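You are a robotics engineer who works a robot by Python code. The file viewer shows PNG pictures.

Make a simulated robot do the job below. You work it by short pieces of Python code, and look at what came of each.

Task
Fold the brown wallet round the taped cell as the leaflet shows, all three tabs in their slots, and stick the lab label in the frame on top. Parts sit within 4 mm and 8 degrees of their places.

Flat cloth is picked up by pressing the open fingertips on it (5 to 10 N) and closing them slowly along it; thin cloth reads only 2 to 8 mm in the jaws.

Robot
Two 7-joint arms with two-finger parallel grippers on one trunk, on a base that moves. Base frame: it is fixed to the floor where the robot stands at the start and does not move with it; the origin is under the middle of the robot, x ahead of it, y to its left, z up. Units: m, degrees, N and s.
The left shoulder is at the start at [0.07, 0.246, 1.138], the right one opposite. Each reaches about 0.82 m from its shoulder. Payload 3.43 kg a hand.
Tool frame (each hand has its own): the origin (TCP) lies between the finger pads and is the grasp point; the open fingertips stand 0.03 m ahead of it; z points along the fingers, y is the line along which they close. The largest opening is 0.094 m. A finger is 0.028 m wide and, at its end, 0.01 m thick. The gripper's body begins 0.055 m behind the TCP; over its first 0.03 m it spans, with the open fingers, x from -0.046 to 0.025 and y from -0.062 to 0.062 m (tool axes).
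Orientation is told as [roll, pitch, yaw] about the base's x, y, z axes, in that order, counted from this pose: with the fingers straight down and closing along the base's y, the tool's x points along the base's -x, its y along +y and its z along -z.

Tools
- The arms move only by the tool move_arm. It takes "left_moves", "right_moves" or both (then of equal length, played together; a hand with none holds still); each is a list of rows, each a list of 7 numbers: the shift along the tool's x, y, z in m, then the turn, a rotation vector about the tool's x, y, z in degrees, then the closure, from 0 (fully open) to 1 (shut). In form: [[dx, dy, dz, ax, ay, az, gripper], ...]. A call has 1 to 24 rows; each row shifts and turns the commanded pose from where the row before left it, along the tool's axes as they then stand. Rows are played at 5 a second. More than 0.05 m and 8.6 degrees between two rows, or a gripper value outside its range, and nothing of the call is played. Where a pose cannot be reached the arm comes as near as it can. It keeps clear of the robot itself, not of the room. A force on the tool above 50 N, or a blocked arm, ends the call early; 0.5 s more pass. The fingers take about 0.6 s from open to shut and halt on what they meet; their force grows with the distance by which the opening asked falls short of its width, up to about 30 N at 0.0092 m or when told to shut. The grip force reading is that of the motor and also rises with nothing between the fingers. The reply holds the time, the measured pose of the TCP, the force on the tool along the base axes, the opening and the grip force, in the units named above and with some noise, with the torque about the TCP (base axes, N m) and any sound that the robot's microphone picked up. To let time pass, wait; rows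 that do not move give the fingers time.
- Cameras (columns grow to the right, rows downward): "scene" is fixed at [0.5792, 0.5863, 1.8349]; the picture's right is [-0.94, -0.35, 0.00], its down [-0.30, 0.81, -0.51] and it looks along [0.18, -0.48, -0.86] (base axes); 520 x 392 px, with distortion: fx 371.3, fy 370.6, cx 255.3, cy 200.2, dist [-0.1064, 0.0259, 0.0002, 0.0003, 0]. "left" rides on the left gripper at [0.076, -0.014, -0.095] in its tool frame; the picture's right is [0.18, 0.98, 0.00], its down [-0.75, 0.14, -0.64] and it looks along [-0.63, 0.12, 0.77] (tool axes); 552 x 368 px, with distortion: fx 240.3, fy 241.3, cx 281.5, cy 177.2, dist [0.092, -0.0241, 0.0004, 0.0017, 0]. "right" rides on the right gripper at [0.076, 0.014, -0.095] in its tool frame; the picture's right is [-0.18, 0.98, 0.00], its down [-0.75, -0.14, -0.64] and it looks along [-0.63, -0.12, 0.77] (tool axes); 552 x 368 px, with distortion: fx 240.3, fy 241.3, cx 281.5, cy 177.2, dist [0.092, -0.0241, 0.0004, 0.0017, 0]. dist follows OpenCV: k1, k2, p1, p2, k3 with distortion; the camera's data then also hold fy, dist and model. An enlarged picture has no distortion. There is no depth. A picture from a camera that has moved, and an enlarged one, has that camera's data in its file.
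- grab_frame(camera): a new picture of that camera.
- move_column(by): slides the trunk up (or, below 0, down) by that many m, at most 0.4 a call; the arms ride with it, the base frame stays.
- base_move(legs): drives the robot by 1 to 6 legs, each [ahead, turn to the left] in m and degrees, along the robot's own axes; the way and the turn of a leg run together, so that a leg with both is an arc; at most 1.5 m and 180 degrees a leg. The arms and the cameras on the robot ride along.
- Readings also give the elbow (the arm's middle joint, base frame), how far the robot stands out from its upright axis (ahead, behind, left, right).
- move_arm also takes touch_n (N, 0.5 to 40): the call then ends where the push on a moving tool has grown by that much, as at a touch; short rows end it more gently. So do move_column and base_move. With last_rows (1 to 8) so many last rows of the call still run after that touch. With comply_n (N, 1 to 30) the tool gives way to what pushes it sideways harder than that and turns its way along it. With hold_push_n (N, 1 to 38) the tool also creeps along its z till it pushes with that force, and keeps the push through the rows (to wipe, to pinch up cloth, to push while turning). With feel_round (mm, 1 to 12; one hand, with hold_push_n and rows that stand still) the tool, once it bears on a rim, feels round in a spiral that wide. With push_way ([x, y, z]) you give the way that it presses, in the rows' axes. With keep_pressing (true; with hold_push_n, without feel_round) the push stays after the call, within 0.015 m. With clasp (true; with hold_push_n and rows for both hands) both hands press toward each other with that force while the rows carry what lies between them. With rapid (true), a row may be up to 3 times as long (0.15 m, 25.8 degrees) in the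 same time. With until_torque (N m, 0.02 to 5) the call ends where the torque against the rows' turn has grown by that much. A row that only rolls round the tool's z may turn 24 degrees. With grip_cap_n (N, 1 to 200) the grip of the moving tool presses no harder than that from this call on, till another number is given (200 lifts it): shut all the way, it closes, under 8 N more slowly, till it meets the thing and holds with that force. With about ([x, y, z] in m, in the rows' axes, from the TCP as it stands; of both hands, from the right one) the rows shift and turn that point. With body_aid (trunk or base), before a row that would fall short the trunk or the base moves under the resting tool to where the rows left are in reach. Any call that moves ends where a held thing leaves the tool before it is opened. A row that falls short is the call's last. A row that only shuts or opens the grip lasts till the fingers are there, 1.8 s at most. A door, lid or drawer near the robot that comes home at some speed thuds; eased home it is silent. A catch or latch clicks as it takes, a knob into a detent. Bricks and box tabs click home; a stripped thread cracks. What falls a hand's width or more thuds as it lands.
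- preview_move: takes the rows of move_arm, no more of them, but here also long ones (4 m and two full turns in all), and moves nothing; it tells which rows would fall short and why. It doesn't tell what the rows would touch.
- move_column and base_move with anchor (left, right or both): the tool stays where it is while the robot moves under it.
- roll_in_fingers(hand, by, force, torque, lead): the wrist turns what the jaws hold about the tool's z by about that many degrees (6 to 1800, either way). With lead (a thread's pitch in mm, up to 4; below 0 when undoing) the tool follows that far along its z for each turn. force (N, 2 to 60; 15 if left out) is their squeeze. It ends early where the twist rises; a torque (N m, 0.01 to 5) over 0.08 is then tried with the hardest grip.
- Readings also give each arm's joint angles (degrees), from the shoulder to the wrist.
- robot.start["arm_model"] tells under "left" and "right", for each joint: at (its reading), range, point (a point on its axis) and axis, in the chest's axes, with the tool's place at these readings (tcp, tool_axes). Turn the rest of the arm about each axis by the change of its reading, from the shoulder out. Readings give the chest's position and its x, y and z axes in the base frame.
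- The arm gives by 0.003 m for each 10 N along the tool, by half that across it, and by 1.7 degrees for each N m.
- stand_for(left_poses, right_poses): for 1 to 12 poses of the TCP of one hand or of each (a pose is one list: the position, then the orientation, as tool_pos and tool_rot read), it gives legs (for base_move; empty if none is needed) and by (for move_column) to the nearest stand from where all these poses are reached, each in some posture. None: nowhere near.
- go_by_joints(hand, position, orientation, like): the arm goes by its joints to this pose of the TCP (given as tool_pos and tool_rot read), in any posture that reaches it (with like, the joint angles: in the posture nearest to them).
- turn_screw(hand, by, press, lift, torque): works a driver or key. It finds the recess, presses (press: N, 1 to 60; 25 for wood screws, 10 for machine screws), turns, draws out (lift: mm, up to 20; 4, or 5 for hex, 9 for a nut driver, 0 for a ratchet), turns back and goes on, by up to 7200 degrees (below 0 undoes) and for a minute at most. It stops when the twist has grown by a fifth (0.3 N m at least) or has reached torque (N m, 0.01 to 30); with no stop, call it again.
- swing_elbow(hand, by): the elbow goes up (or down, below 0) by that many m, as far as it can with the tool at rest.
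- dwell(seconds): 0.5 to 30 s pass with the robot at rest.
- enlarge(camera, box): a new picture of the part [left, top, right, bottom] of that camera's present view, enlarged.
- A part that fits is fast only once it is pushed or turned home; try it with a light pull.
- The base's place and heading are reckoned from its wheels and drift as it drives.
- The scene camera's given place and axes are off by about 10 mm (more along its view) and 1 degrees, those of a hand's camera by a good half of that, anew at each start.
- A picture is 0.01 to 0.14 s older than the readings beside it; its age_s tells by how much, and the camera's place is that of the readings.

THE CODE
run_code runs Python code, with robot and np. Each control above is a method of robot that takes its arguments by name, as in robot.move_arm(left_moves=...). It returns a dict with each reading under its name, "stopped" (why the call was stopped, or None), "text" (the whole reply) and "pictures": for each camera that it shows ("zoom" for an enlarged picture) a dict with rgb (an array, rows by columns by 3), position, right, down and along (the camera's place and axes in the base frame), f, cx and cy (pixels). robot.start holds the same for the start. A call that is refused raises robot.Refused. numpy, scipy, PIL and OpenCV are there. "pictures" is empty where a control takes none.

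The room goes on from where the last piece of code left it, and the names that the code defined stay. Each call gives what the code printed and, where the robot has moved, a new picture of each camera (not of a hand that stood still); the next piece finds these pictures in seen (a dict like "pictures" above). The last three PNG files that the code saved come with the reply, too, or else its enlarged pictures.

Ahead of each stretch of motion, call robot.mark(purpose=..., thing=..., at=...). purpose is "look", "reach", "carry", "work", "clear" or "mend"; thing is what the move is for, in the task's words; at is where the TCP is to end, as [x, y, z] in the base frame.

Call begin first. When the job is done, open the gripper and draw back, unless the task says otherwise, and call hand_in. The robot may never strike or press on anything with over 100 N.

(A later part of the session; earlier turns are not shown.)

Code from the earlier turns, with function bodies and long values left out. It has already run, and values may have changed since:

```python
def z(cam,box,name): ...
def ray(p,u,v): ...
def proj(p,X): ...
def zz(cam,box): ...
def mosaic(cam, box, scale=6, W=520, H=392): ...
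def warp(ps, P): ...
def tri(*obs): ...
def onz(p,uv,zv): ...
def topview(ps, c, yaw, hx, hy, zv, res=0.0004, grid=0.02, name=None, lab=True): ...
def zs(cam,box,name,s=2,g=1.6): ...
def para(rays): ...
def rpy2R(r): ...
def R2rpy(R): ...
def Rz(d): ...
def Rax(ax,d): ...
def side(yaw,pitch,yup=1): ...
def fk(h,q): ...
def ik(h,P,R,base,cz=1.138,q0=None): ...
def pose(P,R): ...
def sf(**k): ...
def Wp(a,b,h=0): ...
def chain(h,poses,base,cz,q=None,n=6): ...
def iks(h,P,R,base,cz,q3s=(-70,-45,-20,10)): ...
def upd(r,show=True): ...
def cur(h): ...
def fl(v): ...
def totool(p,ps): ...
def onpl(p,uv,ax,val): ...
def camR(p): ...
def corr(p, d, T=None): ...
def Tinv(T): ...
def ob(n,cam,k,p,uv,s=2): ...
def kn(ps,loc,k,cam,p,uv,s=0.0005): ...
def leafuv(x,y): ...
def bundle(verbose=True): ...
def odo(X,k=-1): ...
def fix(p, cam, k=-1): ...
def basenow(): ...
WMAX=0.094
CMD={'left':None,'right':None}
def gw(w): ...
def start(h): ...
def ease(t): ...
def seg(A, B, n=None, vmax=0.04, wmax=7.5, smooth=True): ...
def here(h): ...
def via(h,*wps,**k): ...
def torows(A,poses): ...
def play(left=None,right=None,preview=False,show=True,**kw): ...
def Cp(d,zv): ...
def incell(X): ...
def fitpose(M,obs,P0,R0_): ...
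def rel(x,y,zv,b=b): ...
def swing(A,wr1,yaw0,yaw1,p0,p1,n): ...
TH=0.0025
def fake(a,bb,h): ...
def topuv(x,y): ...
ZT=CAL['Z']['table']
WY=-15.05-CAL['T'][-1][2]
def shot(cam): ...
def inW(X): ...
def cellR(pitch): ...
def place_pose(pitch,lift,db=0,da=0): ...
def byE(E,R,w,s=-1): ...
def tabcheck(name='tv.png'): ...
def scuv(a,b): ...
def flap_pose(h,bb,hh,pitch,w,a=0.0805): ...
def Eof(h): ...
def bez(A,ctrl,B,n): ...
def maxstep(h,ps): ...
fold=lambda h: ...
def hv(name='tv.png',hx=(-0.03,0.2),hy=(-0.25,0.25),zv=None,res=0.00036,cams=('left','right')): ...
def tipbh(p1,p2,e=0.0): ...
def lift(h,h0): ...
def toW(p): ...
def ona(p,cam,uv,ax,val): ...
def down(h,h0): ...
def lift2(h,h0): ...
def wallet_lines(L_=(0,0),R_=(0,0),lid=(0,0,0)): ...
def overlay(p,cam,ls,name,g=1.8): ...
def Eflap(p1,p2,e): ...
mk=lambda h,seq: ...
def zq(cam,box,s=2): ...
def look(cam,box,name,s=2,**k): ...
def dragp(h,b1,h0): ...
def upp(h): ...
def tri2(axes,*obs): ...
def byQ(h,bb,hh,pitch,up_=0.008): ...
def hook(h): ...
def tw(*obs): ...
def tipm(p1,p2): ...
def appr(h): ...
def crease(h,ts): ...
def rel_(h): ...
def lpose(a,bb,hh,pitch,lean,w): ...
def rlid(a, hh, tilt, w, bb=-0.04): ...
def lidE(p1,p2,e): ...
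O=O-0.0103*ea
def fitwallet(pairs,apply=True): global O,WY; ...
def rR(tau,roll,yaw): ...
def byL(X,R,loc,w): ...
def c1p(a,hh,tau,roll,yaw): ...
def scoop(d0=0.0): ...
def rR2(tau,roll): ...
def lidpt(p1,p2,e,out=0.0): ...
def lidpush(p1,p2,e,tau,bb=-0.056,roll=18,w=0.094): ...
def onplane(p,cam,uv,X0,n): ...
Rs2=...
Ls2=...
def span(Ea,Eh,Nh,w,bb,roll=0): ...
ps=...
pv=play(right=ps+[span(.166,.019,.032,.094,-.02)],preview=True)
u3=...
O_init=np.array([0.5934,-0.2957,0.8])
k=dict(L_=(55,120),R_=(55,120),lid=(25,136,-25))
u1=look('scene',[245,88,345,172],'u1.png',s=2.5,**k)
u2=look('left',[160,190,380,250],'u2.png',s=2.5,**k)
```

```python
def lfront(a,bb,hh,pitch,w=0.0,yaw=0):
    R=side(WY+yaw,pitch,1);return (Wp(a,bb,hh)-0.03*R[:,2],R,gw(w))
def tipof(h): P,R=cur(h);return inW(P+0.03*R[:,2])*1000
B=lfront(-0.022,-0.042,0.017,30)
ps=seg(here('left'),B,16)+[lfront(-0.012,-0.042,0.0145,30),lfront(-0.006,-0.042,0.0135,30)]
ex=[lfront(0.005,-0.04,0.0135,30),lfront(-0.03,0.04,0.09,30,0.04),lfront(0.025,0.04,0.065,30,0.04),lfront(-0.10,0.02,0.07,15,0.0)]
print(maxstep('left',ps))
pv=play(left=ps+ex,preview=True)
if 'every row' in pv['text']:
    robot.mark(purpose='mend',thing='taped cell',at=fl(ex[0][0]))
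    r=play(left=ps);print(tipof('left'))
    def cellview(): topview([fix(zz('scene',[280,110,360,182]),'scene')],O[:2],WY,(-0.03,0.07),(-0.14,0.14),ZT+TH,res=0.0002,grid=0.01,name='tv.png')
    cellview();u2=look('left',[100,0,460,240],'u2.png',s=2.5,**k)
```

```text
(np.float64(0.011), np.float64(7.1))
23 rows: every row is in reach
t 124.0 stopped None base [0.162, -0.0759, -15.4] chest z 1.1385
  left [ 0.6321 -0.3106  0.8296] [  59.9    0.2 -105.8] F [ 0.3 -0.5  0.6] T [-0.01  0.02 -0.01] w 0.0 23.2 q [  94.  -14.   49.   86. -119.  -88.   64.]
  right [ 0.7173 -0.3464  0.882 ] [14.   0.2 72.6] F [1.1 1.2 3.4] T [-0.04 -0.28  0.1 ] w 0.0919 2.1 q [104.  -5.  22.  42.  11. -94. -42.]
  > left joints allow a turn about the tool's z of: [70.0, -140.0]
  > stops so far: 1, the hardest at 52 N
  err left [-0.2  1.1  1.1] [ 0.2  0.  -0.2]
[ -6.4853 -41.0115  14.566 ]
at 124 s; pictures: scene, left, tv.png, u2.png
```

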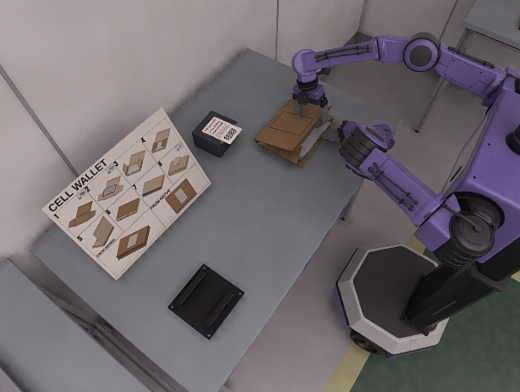

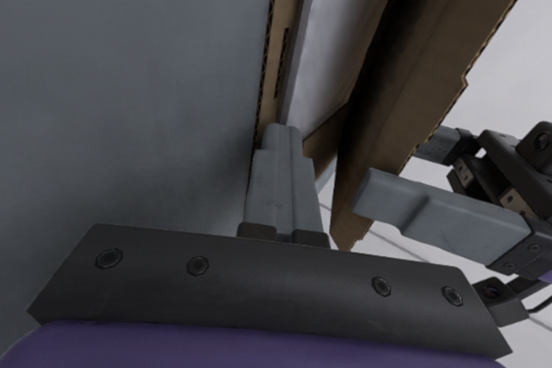

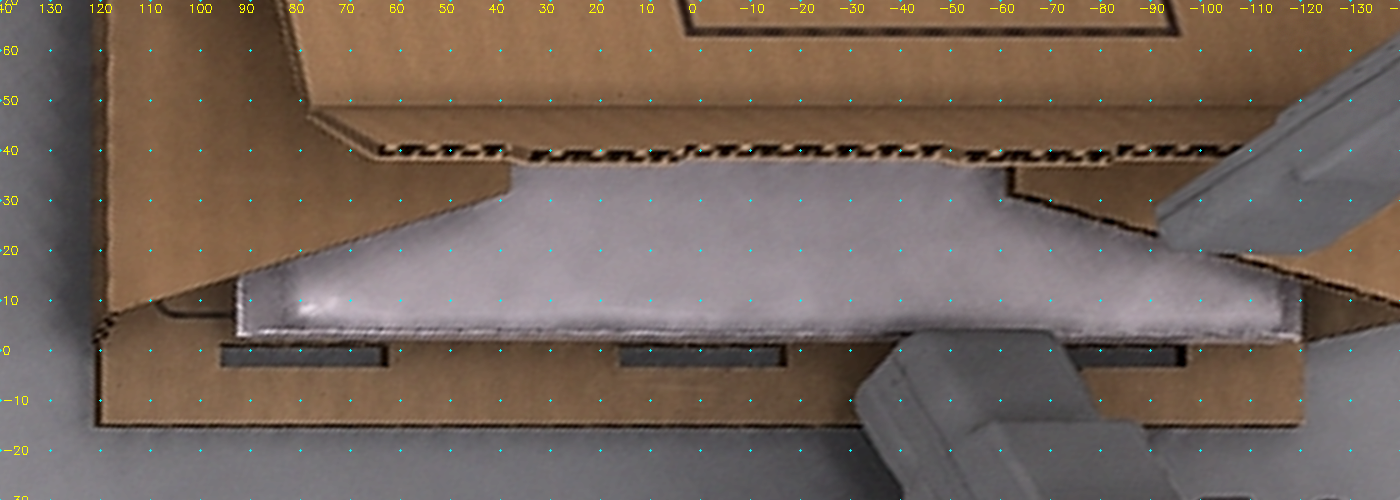

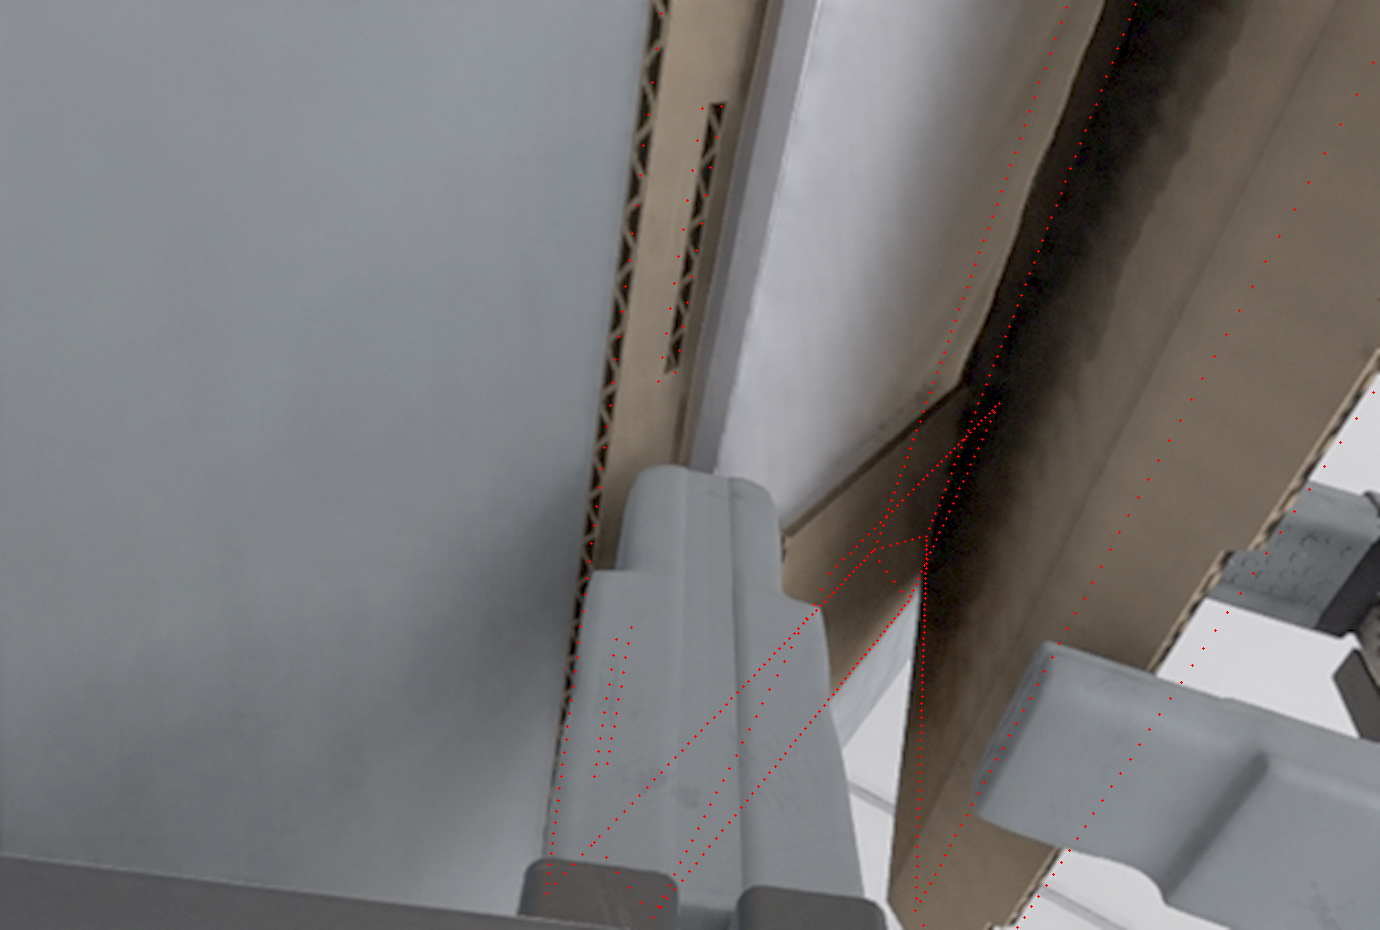

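```python
ps=[lfront(-0.003,-0.042,0.012,30),lfront(0.0,-0.042,0.012,30),lfront(0.002,-0.041,0.012,30),lfront(0.004,-0.04,0.012,30),lfront(0.0058,-0.039,0.012,30)]
r=play(left=ps);print(tipof('left'));cellview()
```

```text
t 125.4 stopped None base [0.162, -0.0759, -15.4] chest z 1.1385
  left [ 0.6419 -0.3114  0.8281] [  60.     0.1 -105.9] F [-4.  -0.3  3.5] T [-0.01 -0.02 -0.02] w 0.0 23.6 q [  94.  -14.   49.   85. -120.  -86.   63.]
  right [ 0.717  -0.3469  0.8815] [14.   0.2 72.6] F [0.9 1.6 2.8] T [-0.06 -0.24  0.09] w 0.0915 1.8 q [104.  -5.  22.  42.  11. -94. -42.]
  > left joints allow a turn about the tool's z of: [70.0, -150.0]
  > stops so far: 1, the hardest at 52 N
  err left [-2.5  0.6  1.1] [ 0.1 -0.  -0.3]
[  3.1933 -39.2103  13.1113]
at 125 s; pictures: scene, left, tv.png
```

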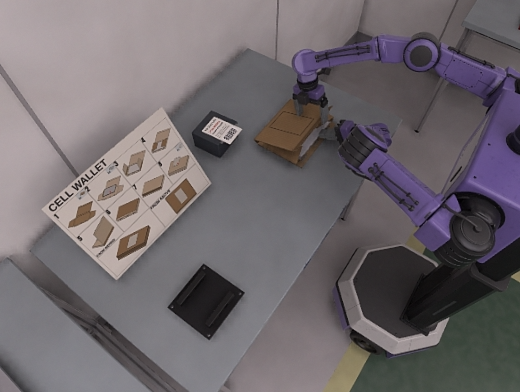

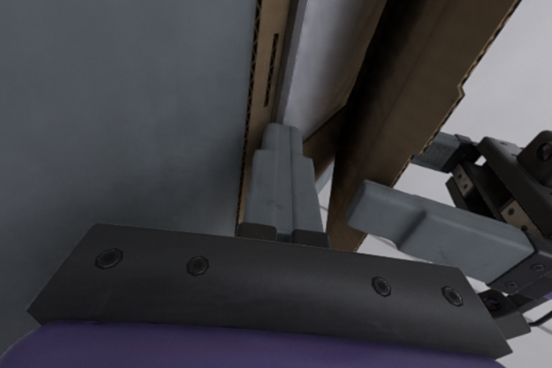

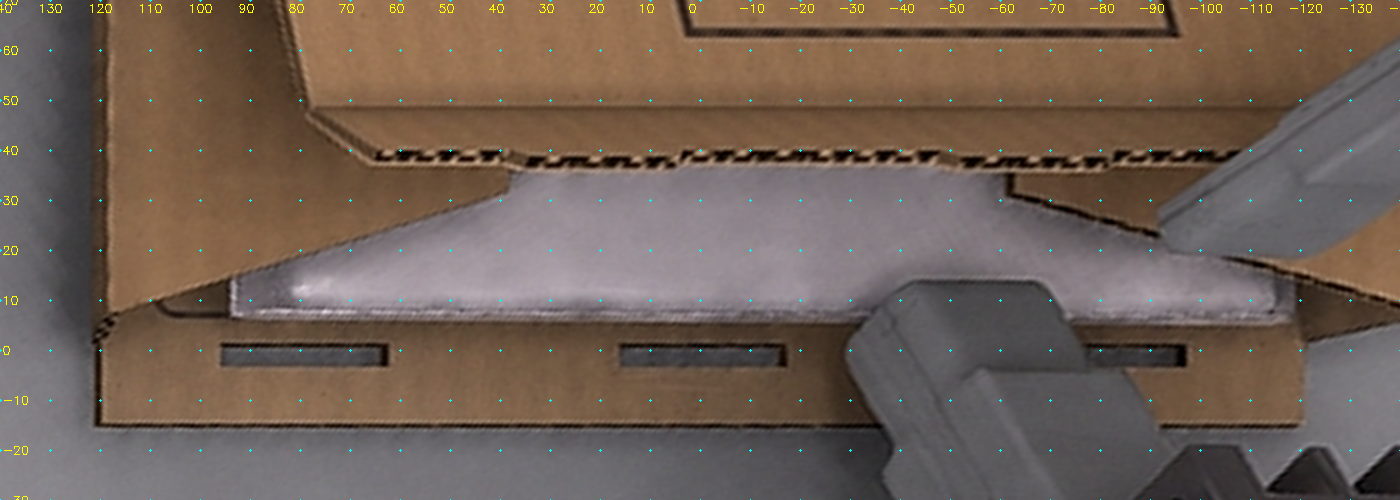

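```python
r=play(left=[lfront(0.0068,-0.0385,0.012,30),lfront(0.0078,-0.038,0.012,30)]);print(tipof('left'));cellview()
k=dict(L_=(55,120),R_=(55,120),lid=(25,137,-25))
u2=look('left',[200,0,552,260],'u2.png',s=2.5,**k);u1=look('scene',[245,88,345,172],'u1.png',s=2.5,**k)
```

```text
t 126.0 stopped None base [0.162, -0.0759, -15.4] chest z 1.1385
  left [ 0.6442 -0.3121  0.8276] [  60.     0.1 -105.9] F [-4.1 -0.4  1.4] T [ 0.   -0.05  0.04] w 0.0 23.8 q [  94.  -14.   49.   84. -120.  -85.   62.]
  right [ 0.7169 -0.3469  0.8815] [14.1  0.2 72.6] F [1.5 1.5 2.9] T [-0.04 -0.22  0.11] w 0.0915 1.8 q [104.  -5.  22.  42.  11. -94. -42.]
  > left joints allow a turn about the tool's z of: [80.0, -150.0]
  > stops so far: 1, the hardest at 52 N
  err left [-2.4 -0.5  0.6] [ 0.1 -0.  -0.3]
[  5.5969 -39.264   12.6113]
at 126 s; pictures: scene, tv.png, u2.png, u1.png
```

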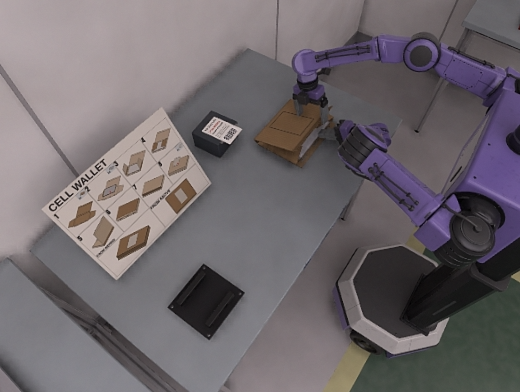

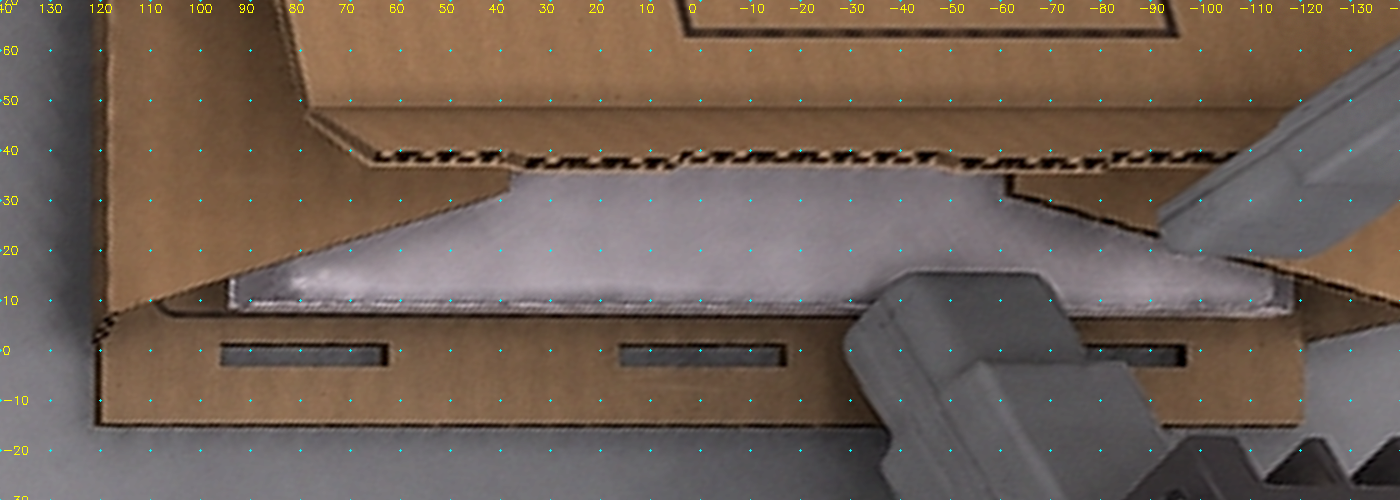

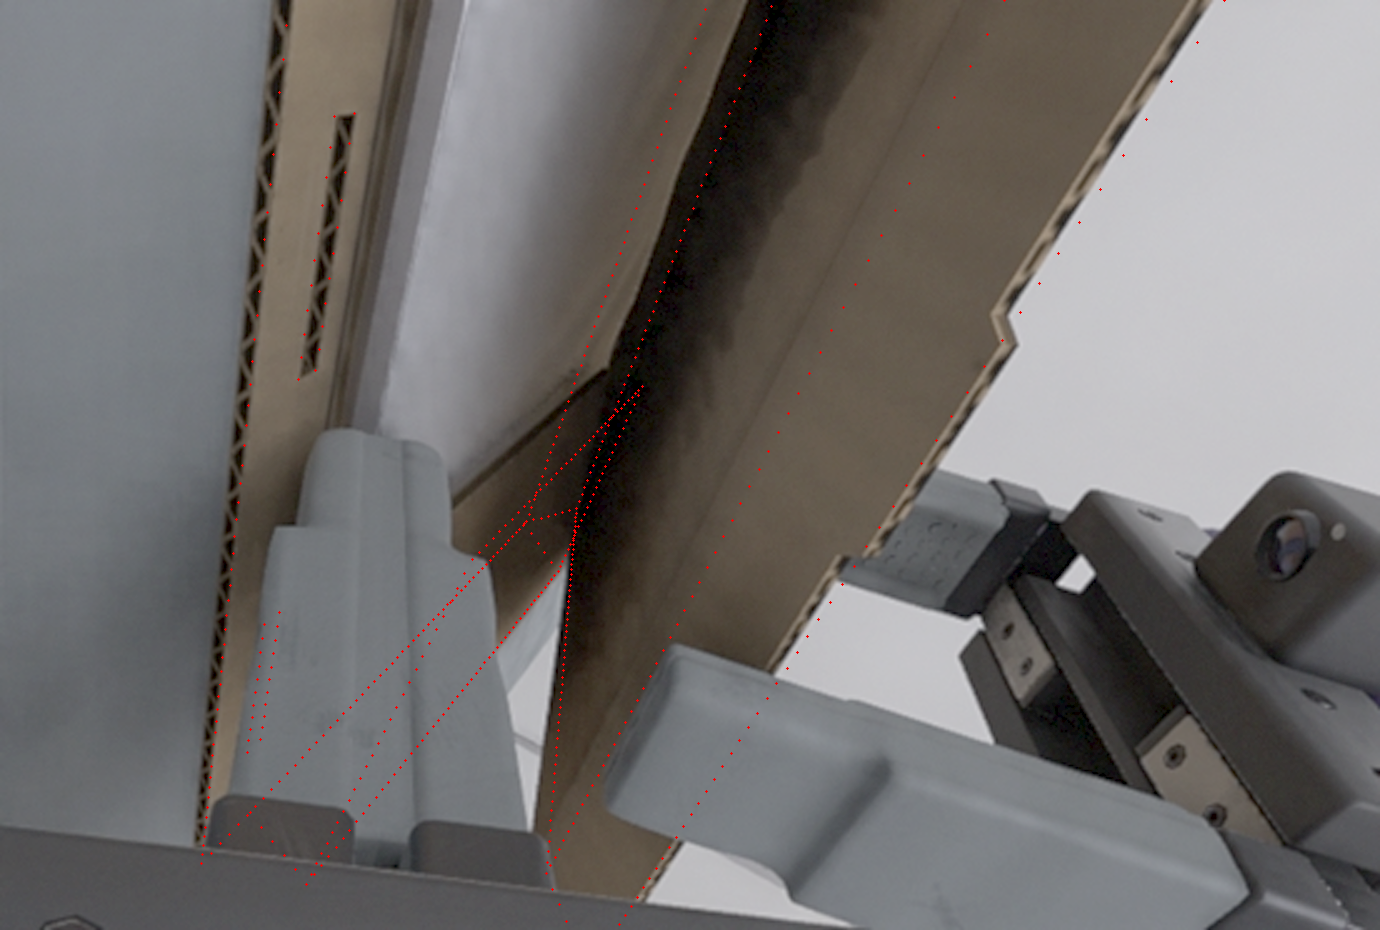

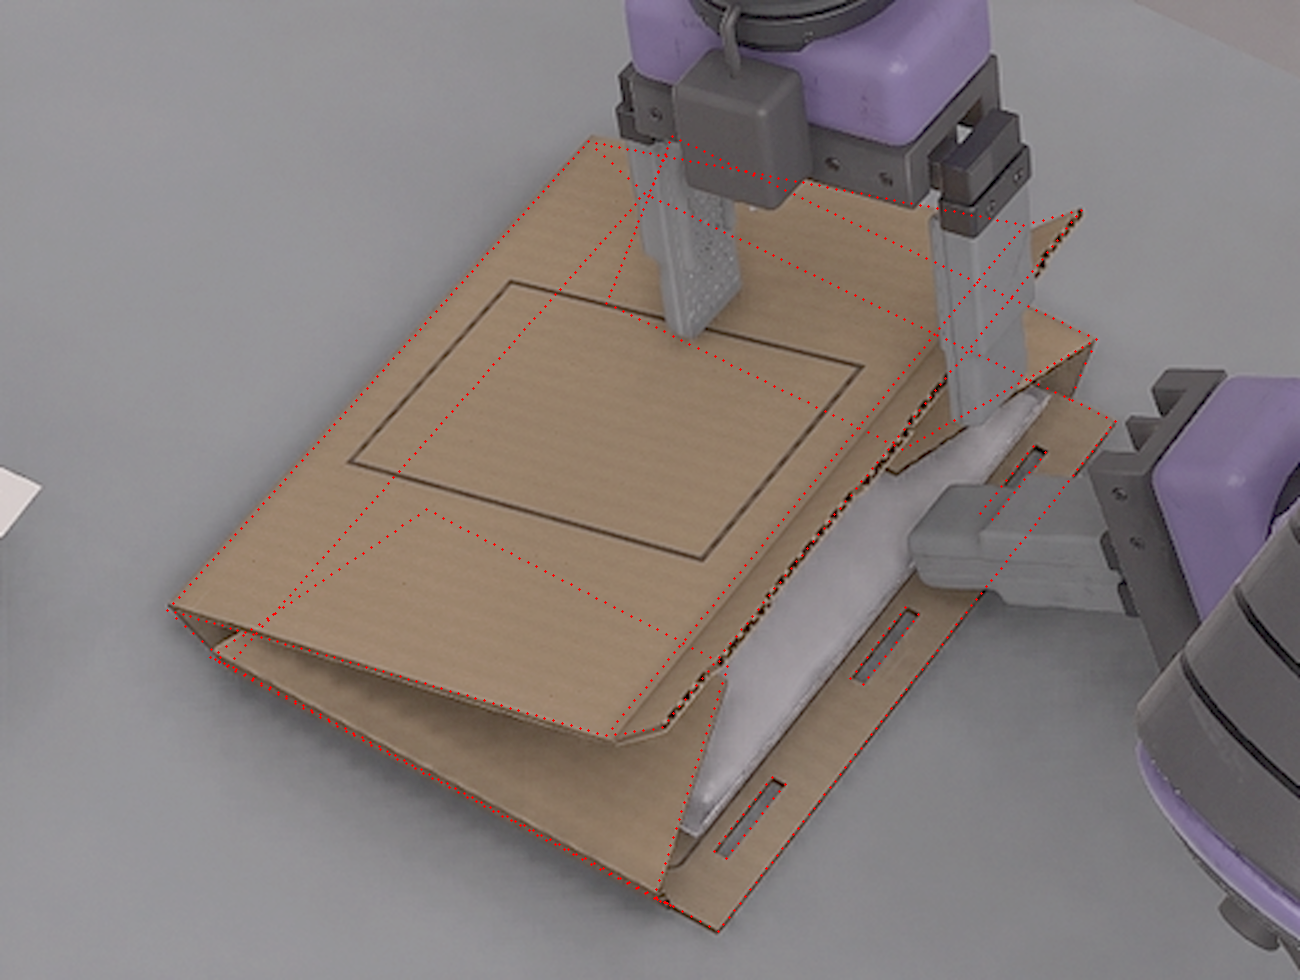

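```python
for c in ['scene','left','right']:
    r=robot.grab_frame(camera=c)
    from PIL import Image
    im=Image.fromarray(r['pictures'][c]['rgb'])
    im.resize((im.width*2,im.height*2),Image.LANCZOS).save(f'/tmp/{c}_now.png')
print(r['text'][:1500])
```

```text
taken
at 126 s; pictures: scene_now.png, left_now.png, right_now.png
```

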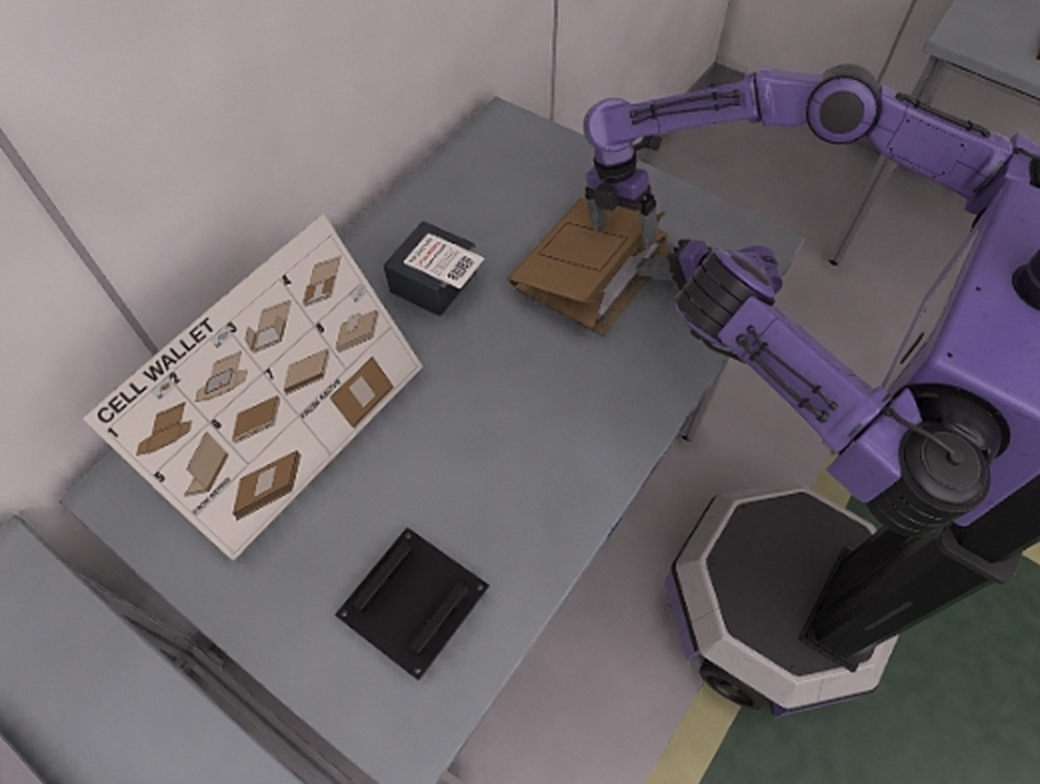

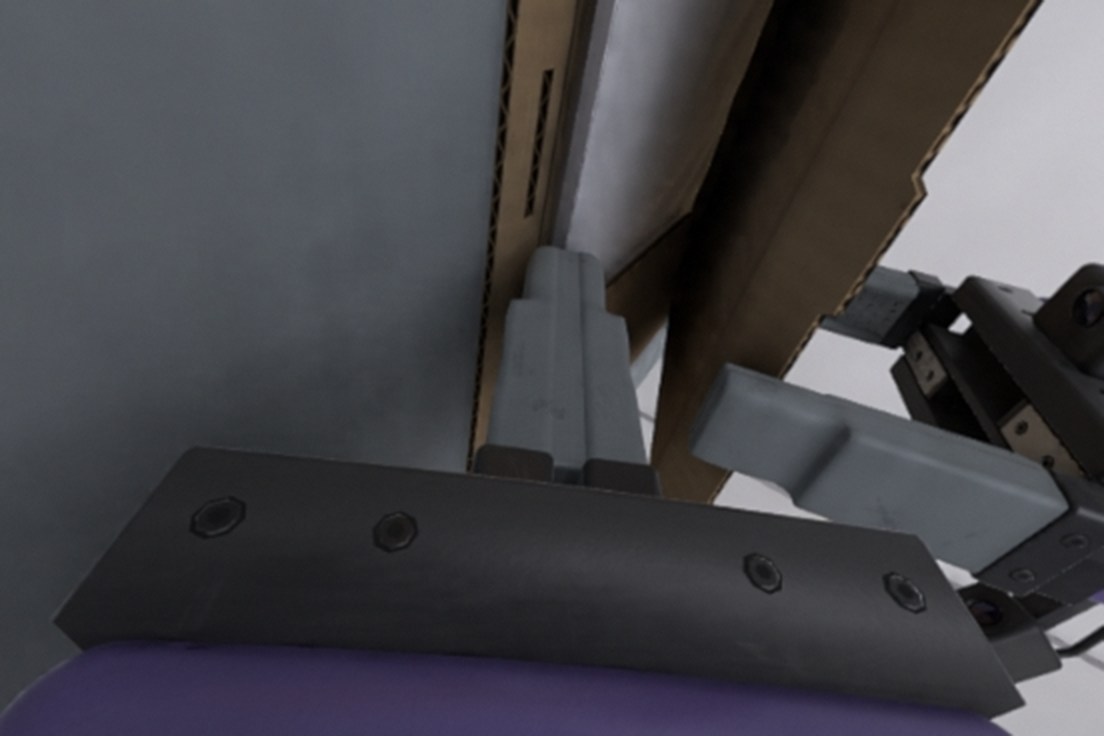

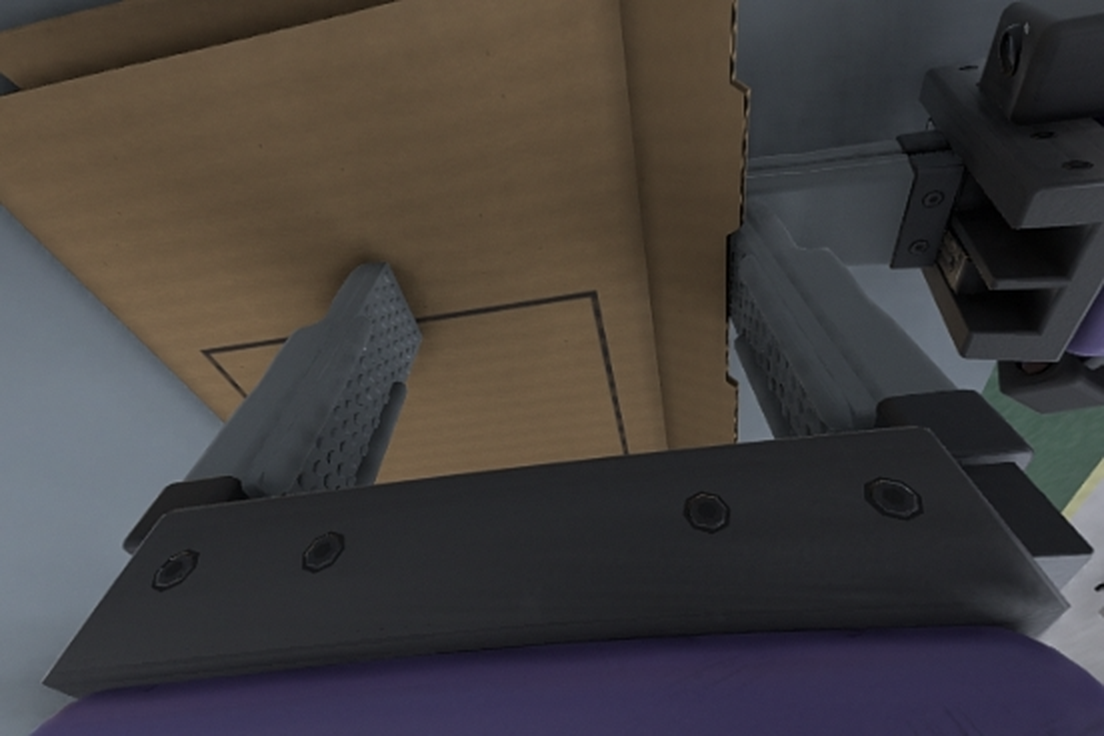

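```python
look('scene',(240,80,380,185),'/tmp/a.png',s=2,L_=(55,120),R_=(55,120),lid=(25,137,-25))
zs('scene',(35,100,220,285),'/tmp/b.png',2)
print(tipof('left'),Eof('right'),O,WY)
```

```text
[  5.5969 -39.264   12.6113] [ 96.0499 -54.3503  41.27  ] [ 0.6744 -0.2799  0.8   ] -15.648124216037509
at 126 s; pictures: a.png, b.png
```

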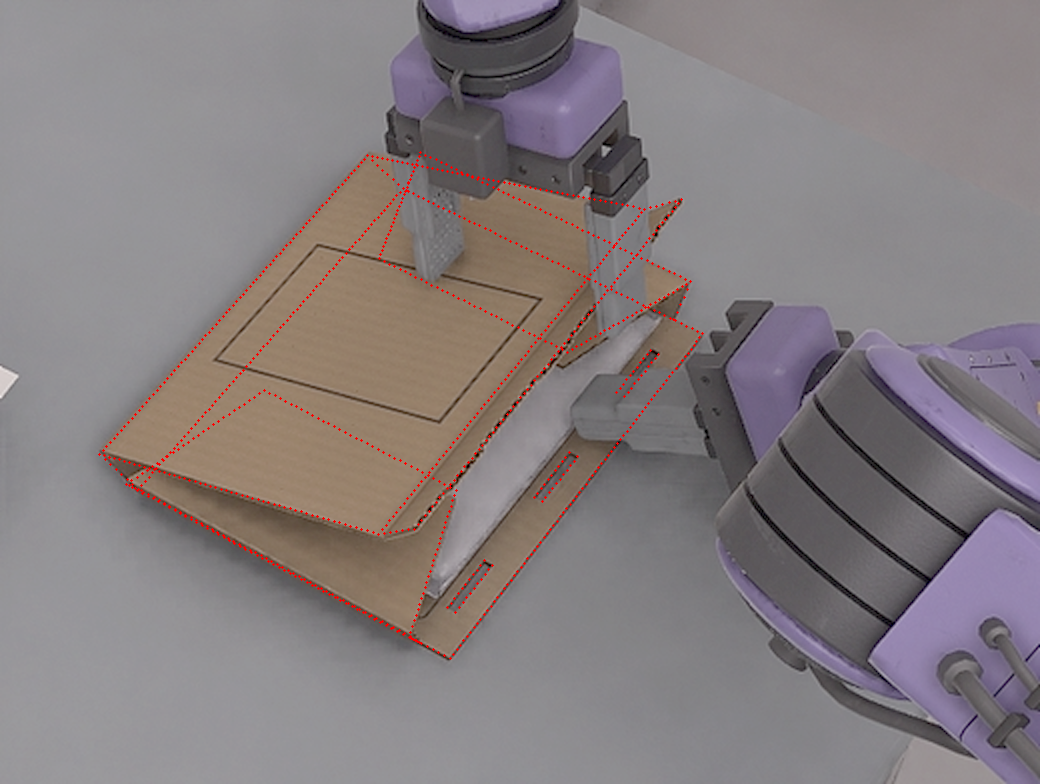

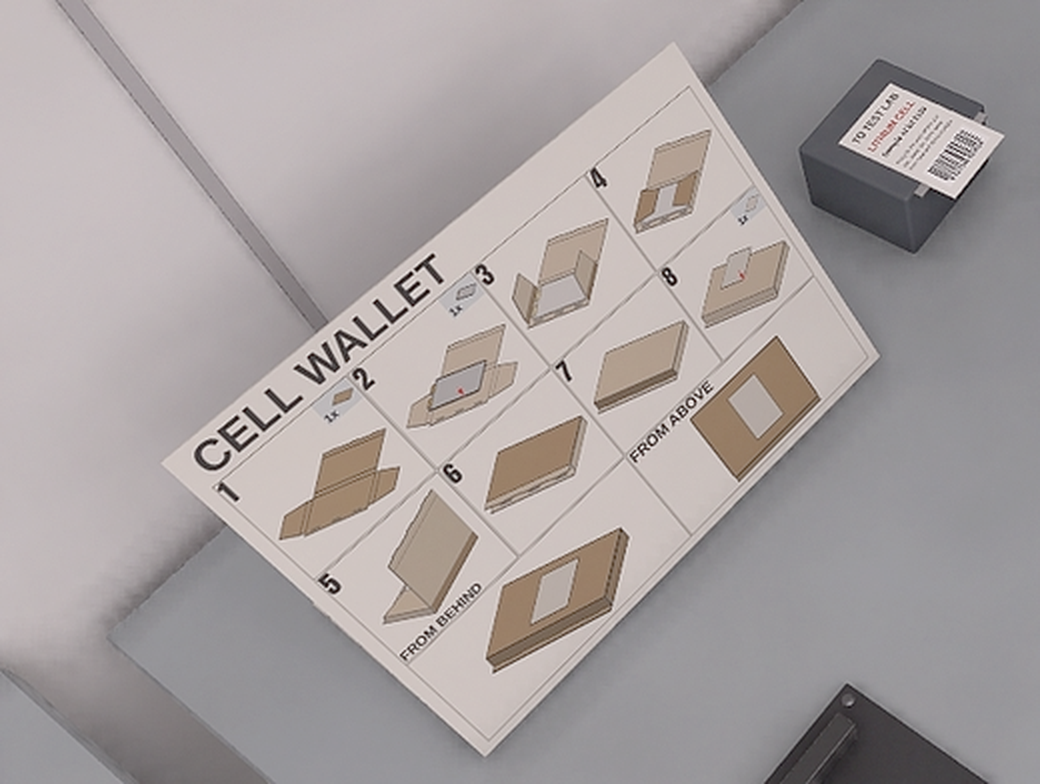

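```python
pl=zs('left',(380,60,500,180),'/tmp/a.png',2)
pr=zs('right',(290,20,410,140),'/tmp/b.png',2)
print(pl['rgb'].shape,pr['rgb'].shape)
ps=zz('scene',[0,0,520,392]);Image.fromarray(ps['rgb']).resize((1040,784)).save('/tmp/c.png')
```

```text
(744, 1104, 3) (744, 1104, 3)
at 126 s; pictures: a.png, b.png, c.png
```

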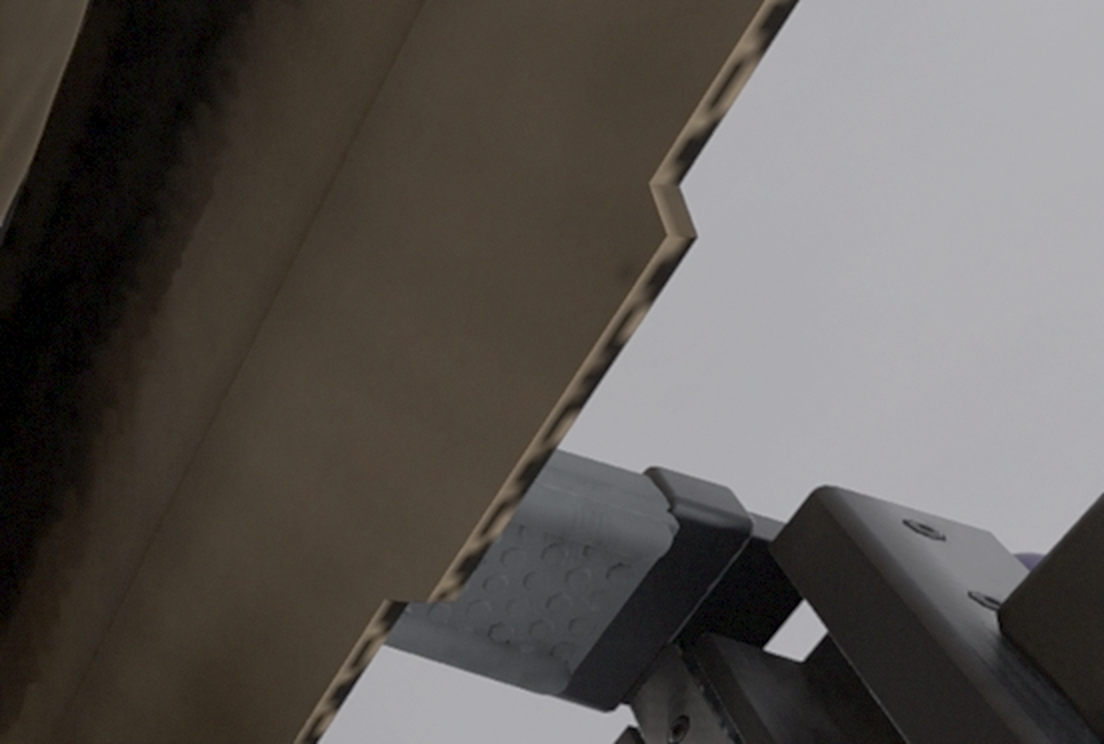

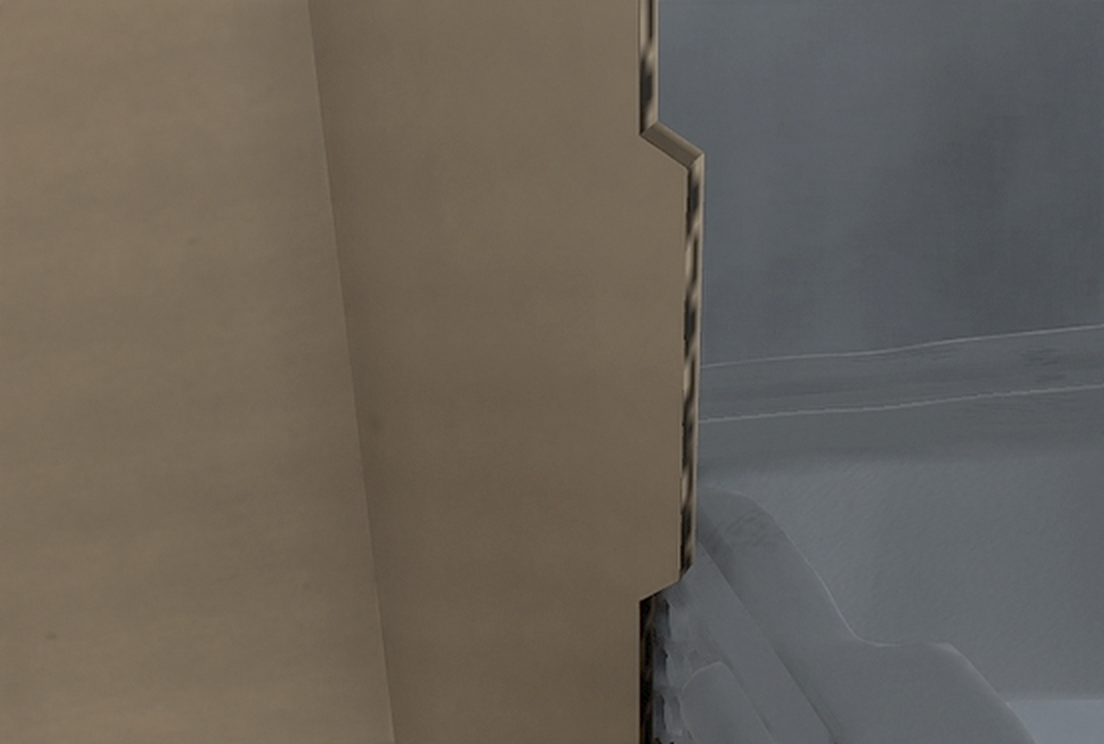

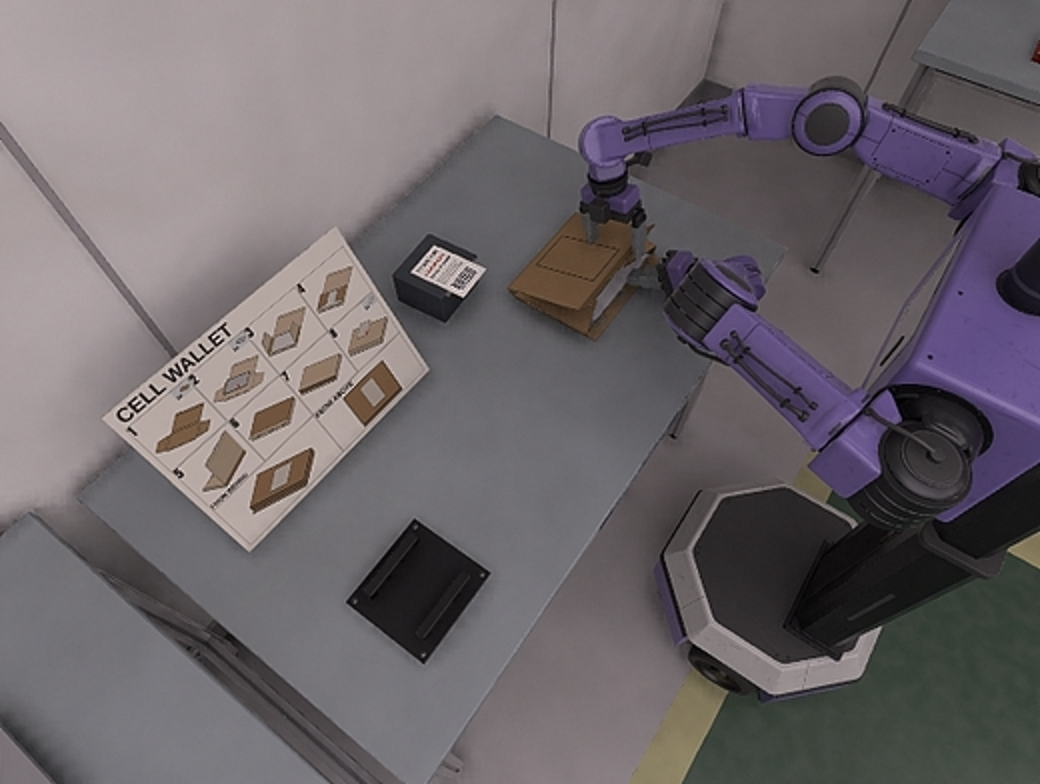

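```python
print('tab +b tip top',tw((pl,'left',(697,237)),(pr,'right',(688,167))))
print('tab +b root top',tw((pl,'left',(680,185)),(pr,'right',(640,135))))
print('tab +b root bot',tw((pl,'left',(650,182)),(pr,'right',(658,120))))
print('tab -b tip top',tw((pl,'left',(456,599)),(pr,'right',(680,580))))
print('tab -b root top',tw((pl,'left',(409,603)),(pr,'right',(639,601))))
# crease: two planes
def plane(p,cam,u1,u2):
    A=ona(p,cam,u1,2,0.03);B=ona(p,cam,u2,2,0.03);C=toW(fix(p,cam))['position']*1000
    n=np.cross(A-C,B-C);n/=np.linalg.norm(n);return n,n@C
def cut(P1,P2,b=0): return np.linalg.solve([P1[0],P2[0],[0,1,0]],[P1[1],P2[1],b])
print('crease',cut(plane(pl,'left',(420,0),(90,660)),plane(pr,'right',(309,0),(395,744))))
s=ps['rgb'].shape[1]/1040
for u in [(788,247),(432,775),(497,115)]: print(ona(ps,'scene',(u[0]*s,u[1]*s),2,0))
A=here('left')
def tipbez(A,ctrl,B,n,gfun=None):
    # bezier of the fingertip centre
    A2=(A[0]+0.03*A[1][:,2],A[1],A[2]);B2=(B[0]+0.03*B[1][:,2],B[1],B[2])
    out=bez(A2,ctrl,B2,n)
    return [(P-0.03*R[:,2],R,g if gfun is None else gfun((i+1)/n)) for i,(P,R,g) in enumerate(out)]
B=lfront(0.0225,0.005,0.0645,38,0.028)
pL=tipbez(A,[Wp(-0.03,-0.03,0.025),Wp(-0.045,0.005,0.118)],B,14,lambda t:gw(0.028*np.clip((t-0.15)/0.3,0,1)))
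for P,R,g in pL: 
    w=(1-g)*WMAX;print((inW(P+0.03*R[:,2])*1000).round(0),'upper in',(inW(P+R@[0,w/2,0.03])*1000).round(0)[[0,2]],'upper out',(inW(P+R@[0,w/2+0.01,0.03])*1000).round(0)[[0,2]])
play(left=pL,preview=True);print(maxstep('left',pL))
```

```text
tab +b tip top (array([ 10. , -38.6,  71.3]), array([52.7, 52.7]))
tab +b root top (array([ 12.5, -38.8,  69.2]), array([54.8, 54.8]))
tab +b root bot (array([ 11.1, -39.2,  68. ]), array([54.9, 54.9]))
tab -b tip top (array([ 12.1, -38.5,  74.3]), array([23.6, 23.6]))
tab -b root top (array([ 14.7, -39.2,  72.6]), array([21.4, 21.4]))
crease [27.7162  0.     59.4857]
[-208.779  -289.9439    0.    ]
[-202.9898  835.3006    0.    ]
[ 502.8454 -292.9508    0.    ]
[  3. -37.  14.] upper in [ 3. 14.] upper out [ 8. 23.]
[ -3. -35.  18.] upper in [-3. 18.] upper out [ 2. 27.]
[ -9. -32.  24.] upper in [-7. 27.] upper out [-2. 35.]
[-15. -28.  32.] upper in [-11.  38.] upper out [-6. 46.]
[-20. -24.  42.] upper in [-15.  50.] upper out [-9. 59.]
[-23. -19.  53.] upper in [-16.  64.] upper out [-10.  72.]
[-24. -14.  63.] upper in [-17.  75.] upper out [-11.  83.]
[-23.  -8.  72.] upper in [-15.  83.] upper out [-9. 92.]
[-19.  -4.  78.] upper in [-11.  89.] upper out [-5. 98.]
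[-13.  -0.  81.] upper in [-5. 92.] upper out [  1. 100.]
[-5.  2. 80.] upper in [ 4. 91.] upper out [10. 99.]
[ 5.  4. 76.] upper in [13. 87.] upper out [19. 95.]
[14.  5. 71.] upper in [23. 82.] upper out [29. 90.]
[22.  5. 64.] upper in [31. 76.] upper out [37. 83.]
14 rows: every row is in reach
(np.float64(0.013), np.float64(0.7))
at 126 s; pictures: scene
```

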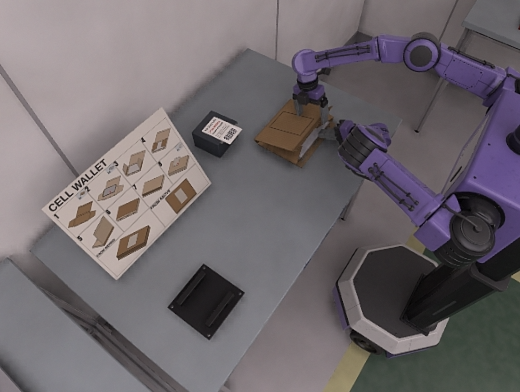

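```python
print('tab tip',cut(plane(pl,'left',(697,237),(456,599)),plane(pr,'right',(688,167),(680,580))))
B=lfront(0.0235,0.005,0.0625,38,0.028)
pL=tipbez(A,[Wp(-0.035,-0.022,0.025),Wp(-0.04,0.005,0.116)],B,11,lambda t:gw(0.028*np.clip((t-0.15)/0.3,0,1)))
pL+=[(B[0],B[1],1.0)]
robot.mark(purpose='reach',thing='front lip of the wallet lid',at=fl(B[0]))
r=play(left=pL)
print(tipof('left'))
```

```text
tab tip [12.2807  0.     81.1913]
t 129.1 stopped None base [0.162, -0.0759, -15.4] chest z 1.1381
  left [ 0.6779 -0.2738  0.8823] [  52.3    0.2 -105.7] F [2.1 0.1 2.9] T [-0.04  0.01  0.08] w 0.0023 30.2 q [ 103.   -1.   54.   94. -114.  -78.   50.]
  right [ 0.7146 -0.3457  0.8817] [14.1  0.4 72.5] F [-4.9  0.5  4.2] T [-0.12 -0.28  0.07] w 0.0925 4.4 q [104.  -5.  22.  42.  11. -93. -42.]
  > left joints allow a turn about the tool's z of: [180.0, -170.0]
  > stops so far: 1, the hardest at 52 N
  err left [2.3 1.2 1.3] [ 0.1 -0.3 -0.1]
[25.4734  6.837  63.9656]
at 129 s; pictures: scene, left
```

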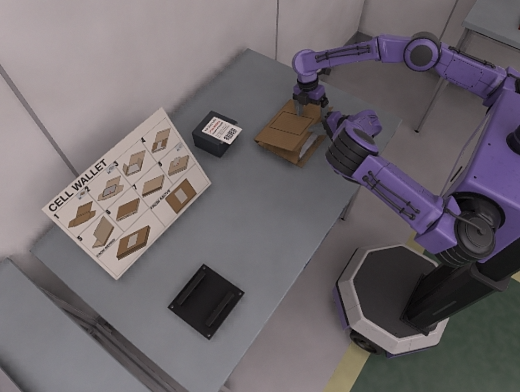

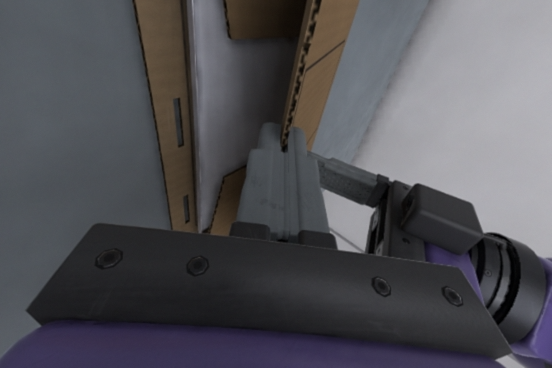

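```python
CMD['right']=None
Rr=here('right')
pR=seg(Rr,rlid(0.094,0.072,11,0.094,bb=-0.055),4)
L0=here('left')
L1=lfront(-0.005,0.005,0.060,30,0)
pL=[L0]*2+seg(L0,L1,7)
robot.mark(purpose='work',thing='wallet lid (draw it forward, back wall upright)',at=fl(L1[0]))
r=play(left=pL,right=pR)
print(tipof('left'),Eof('right'))
look('scene',(240,80,380,185),'/tmp/a.png',s=2,L_=(87,87),R_=(87,87),lid=(90,79,-19))
look('left',(0,0,552,368),'/tmp/b.png',s=2,L_=(87,87),R_=(87,87),lid=(90,79,-19))
look('right',(0,0,552,368),'/tmp/c.png',s=2,L_=(87,87),R_=(87,87),lid=(90,79,-19))
```

```text
t 131.8 stopped None base [0.162, -0.0759, -15.4] chest z 1.1403
  left [ 0.648  -0.2671  0.8745] [  60.2    0.  -105.7] F [ 2.  -1.  -0.4] T [-0.03 -0.05  0.03] w 0.0023 30.1 q [ 102.   -3.   52.  100. -119.  -90.   65.]
  right [ 0.7135 -0.3499  0.9095] [11.3  0.2 74.2] F [ 1.1 -0.8  0.3] T [-0.02  0.03 -0.01] w 0.0941 0.1 q [112.  -3.  22.  52.   9. -88. -44.]
  > left joints allow a turn about the tool's z of: [120.0, -150.0]
  > right joints allow a turn about the tool's z of: [230.0, -150.0]
  > stops so far: 1, the hardest at 52 N
  err left [ 2.1 -0.4 -0.5] [-0.1 -0.2 -0.1]
  err right [ 2.3 -2.6 -0.9] [-0.1  0.3 -0.2]
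[-2.8294  5.1576 59.6021] [ 96.8025 -57.1243  70.8738]
at 132 s; pictures: scene, right, left, a.png, b.png, c.png
```

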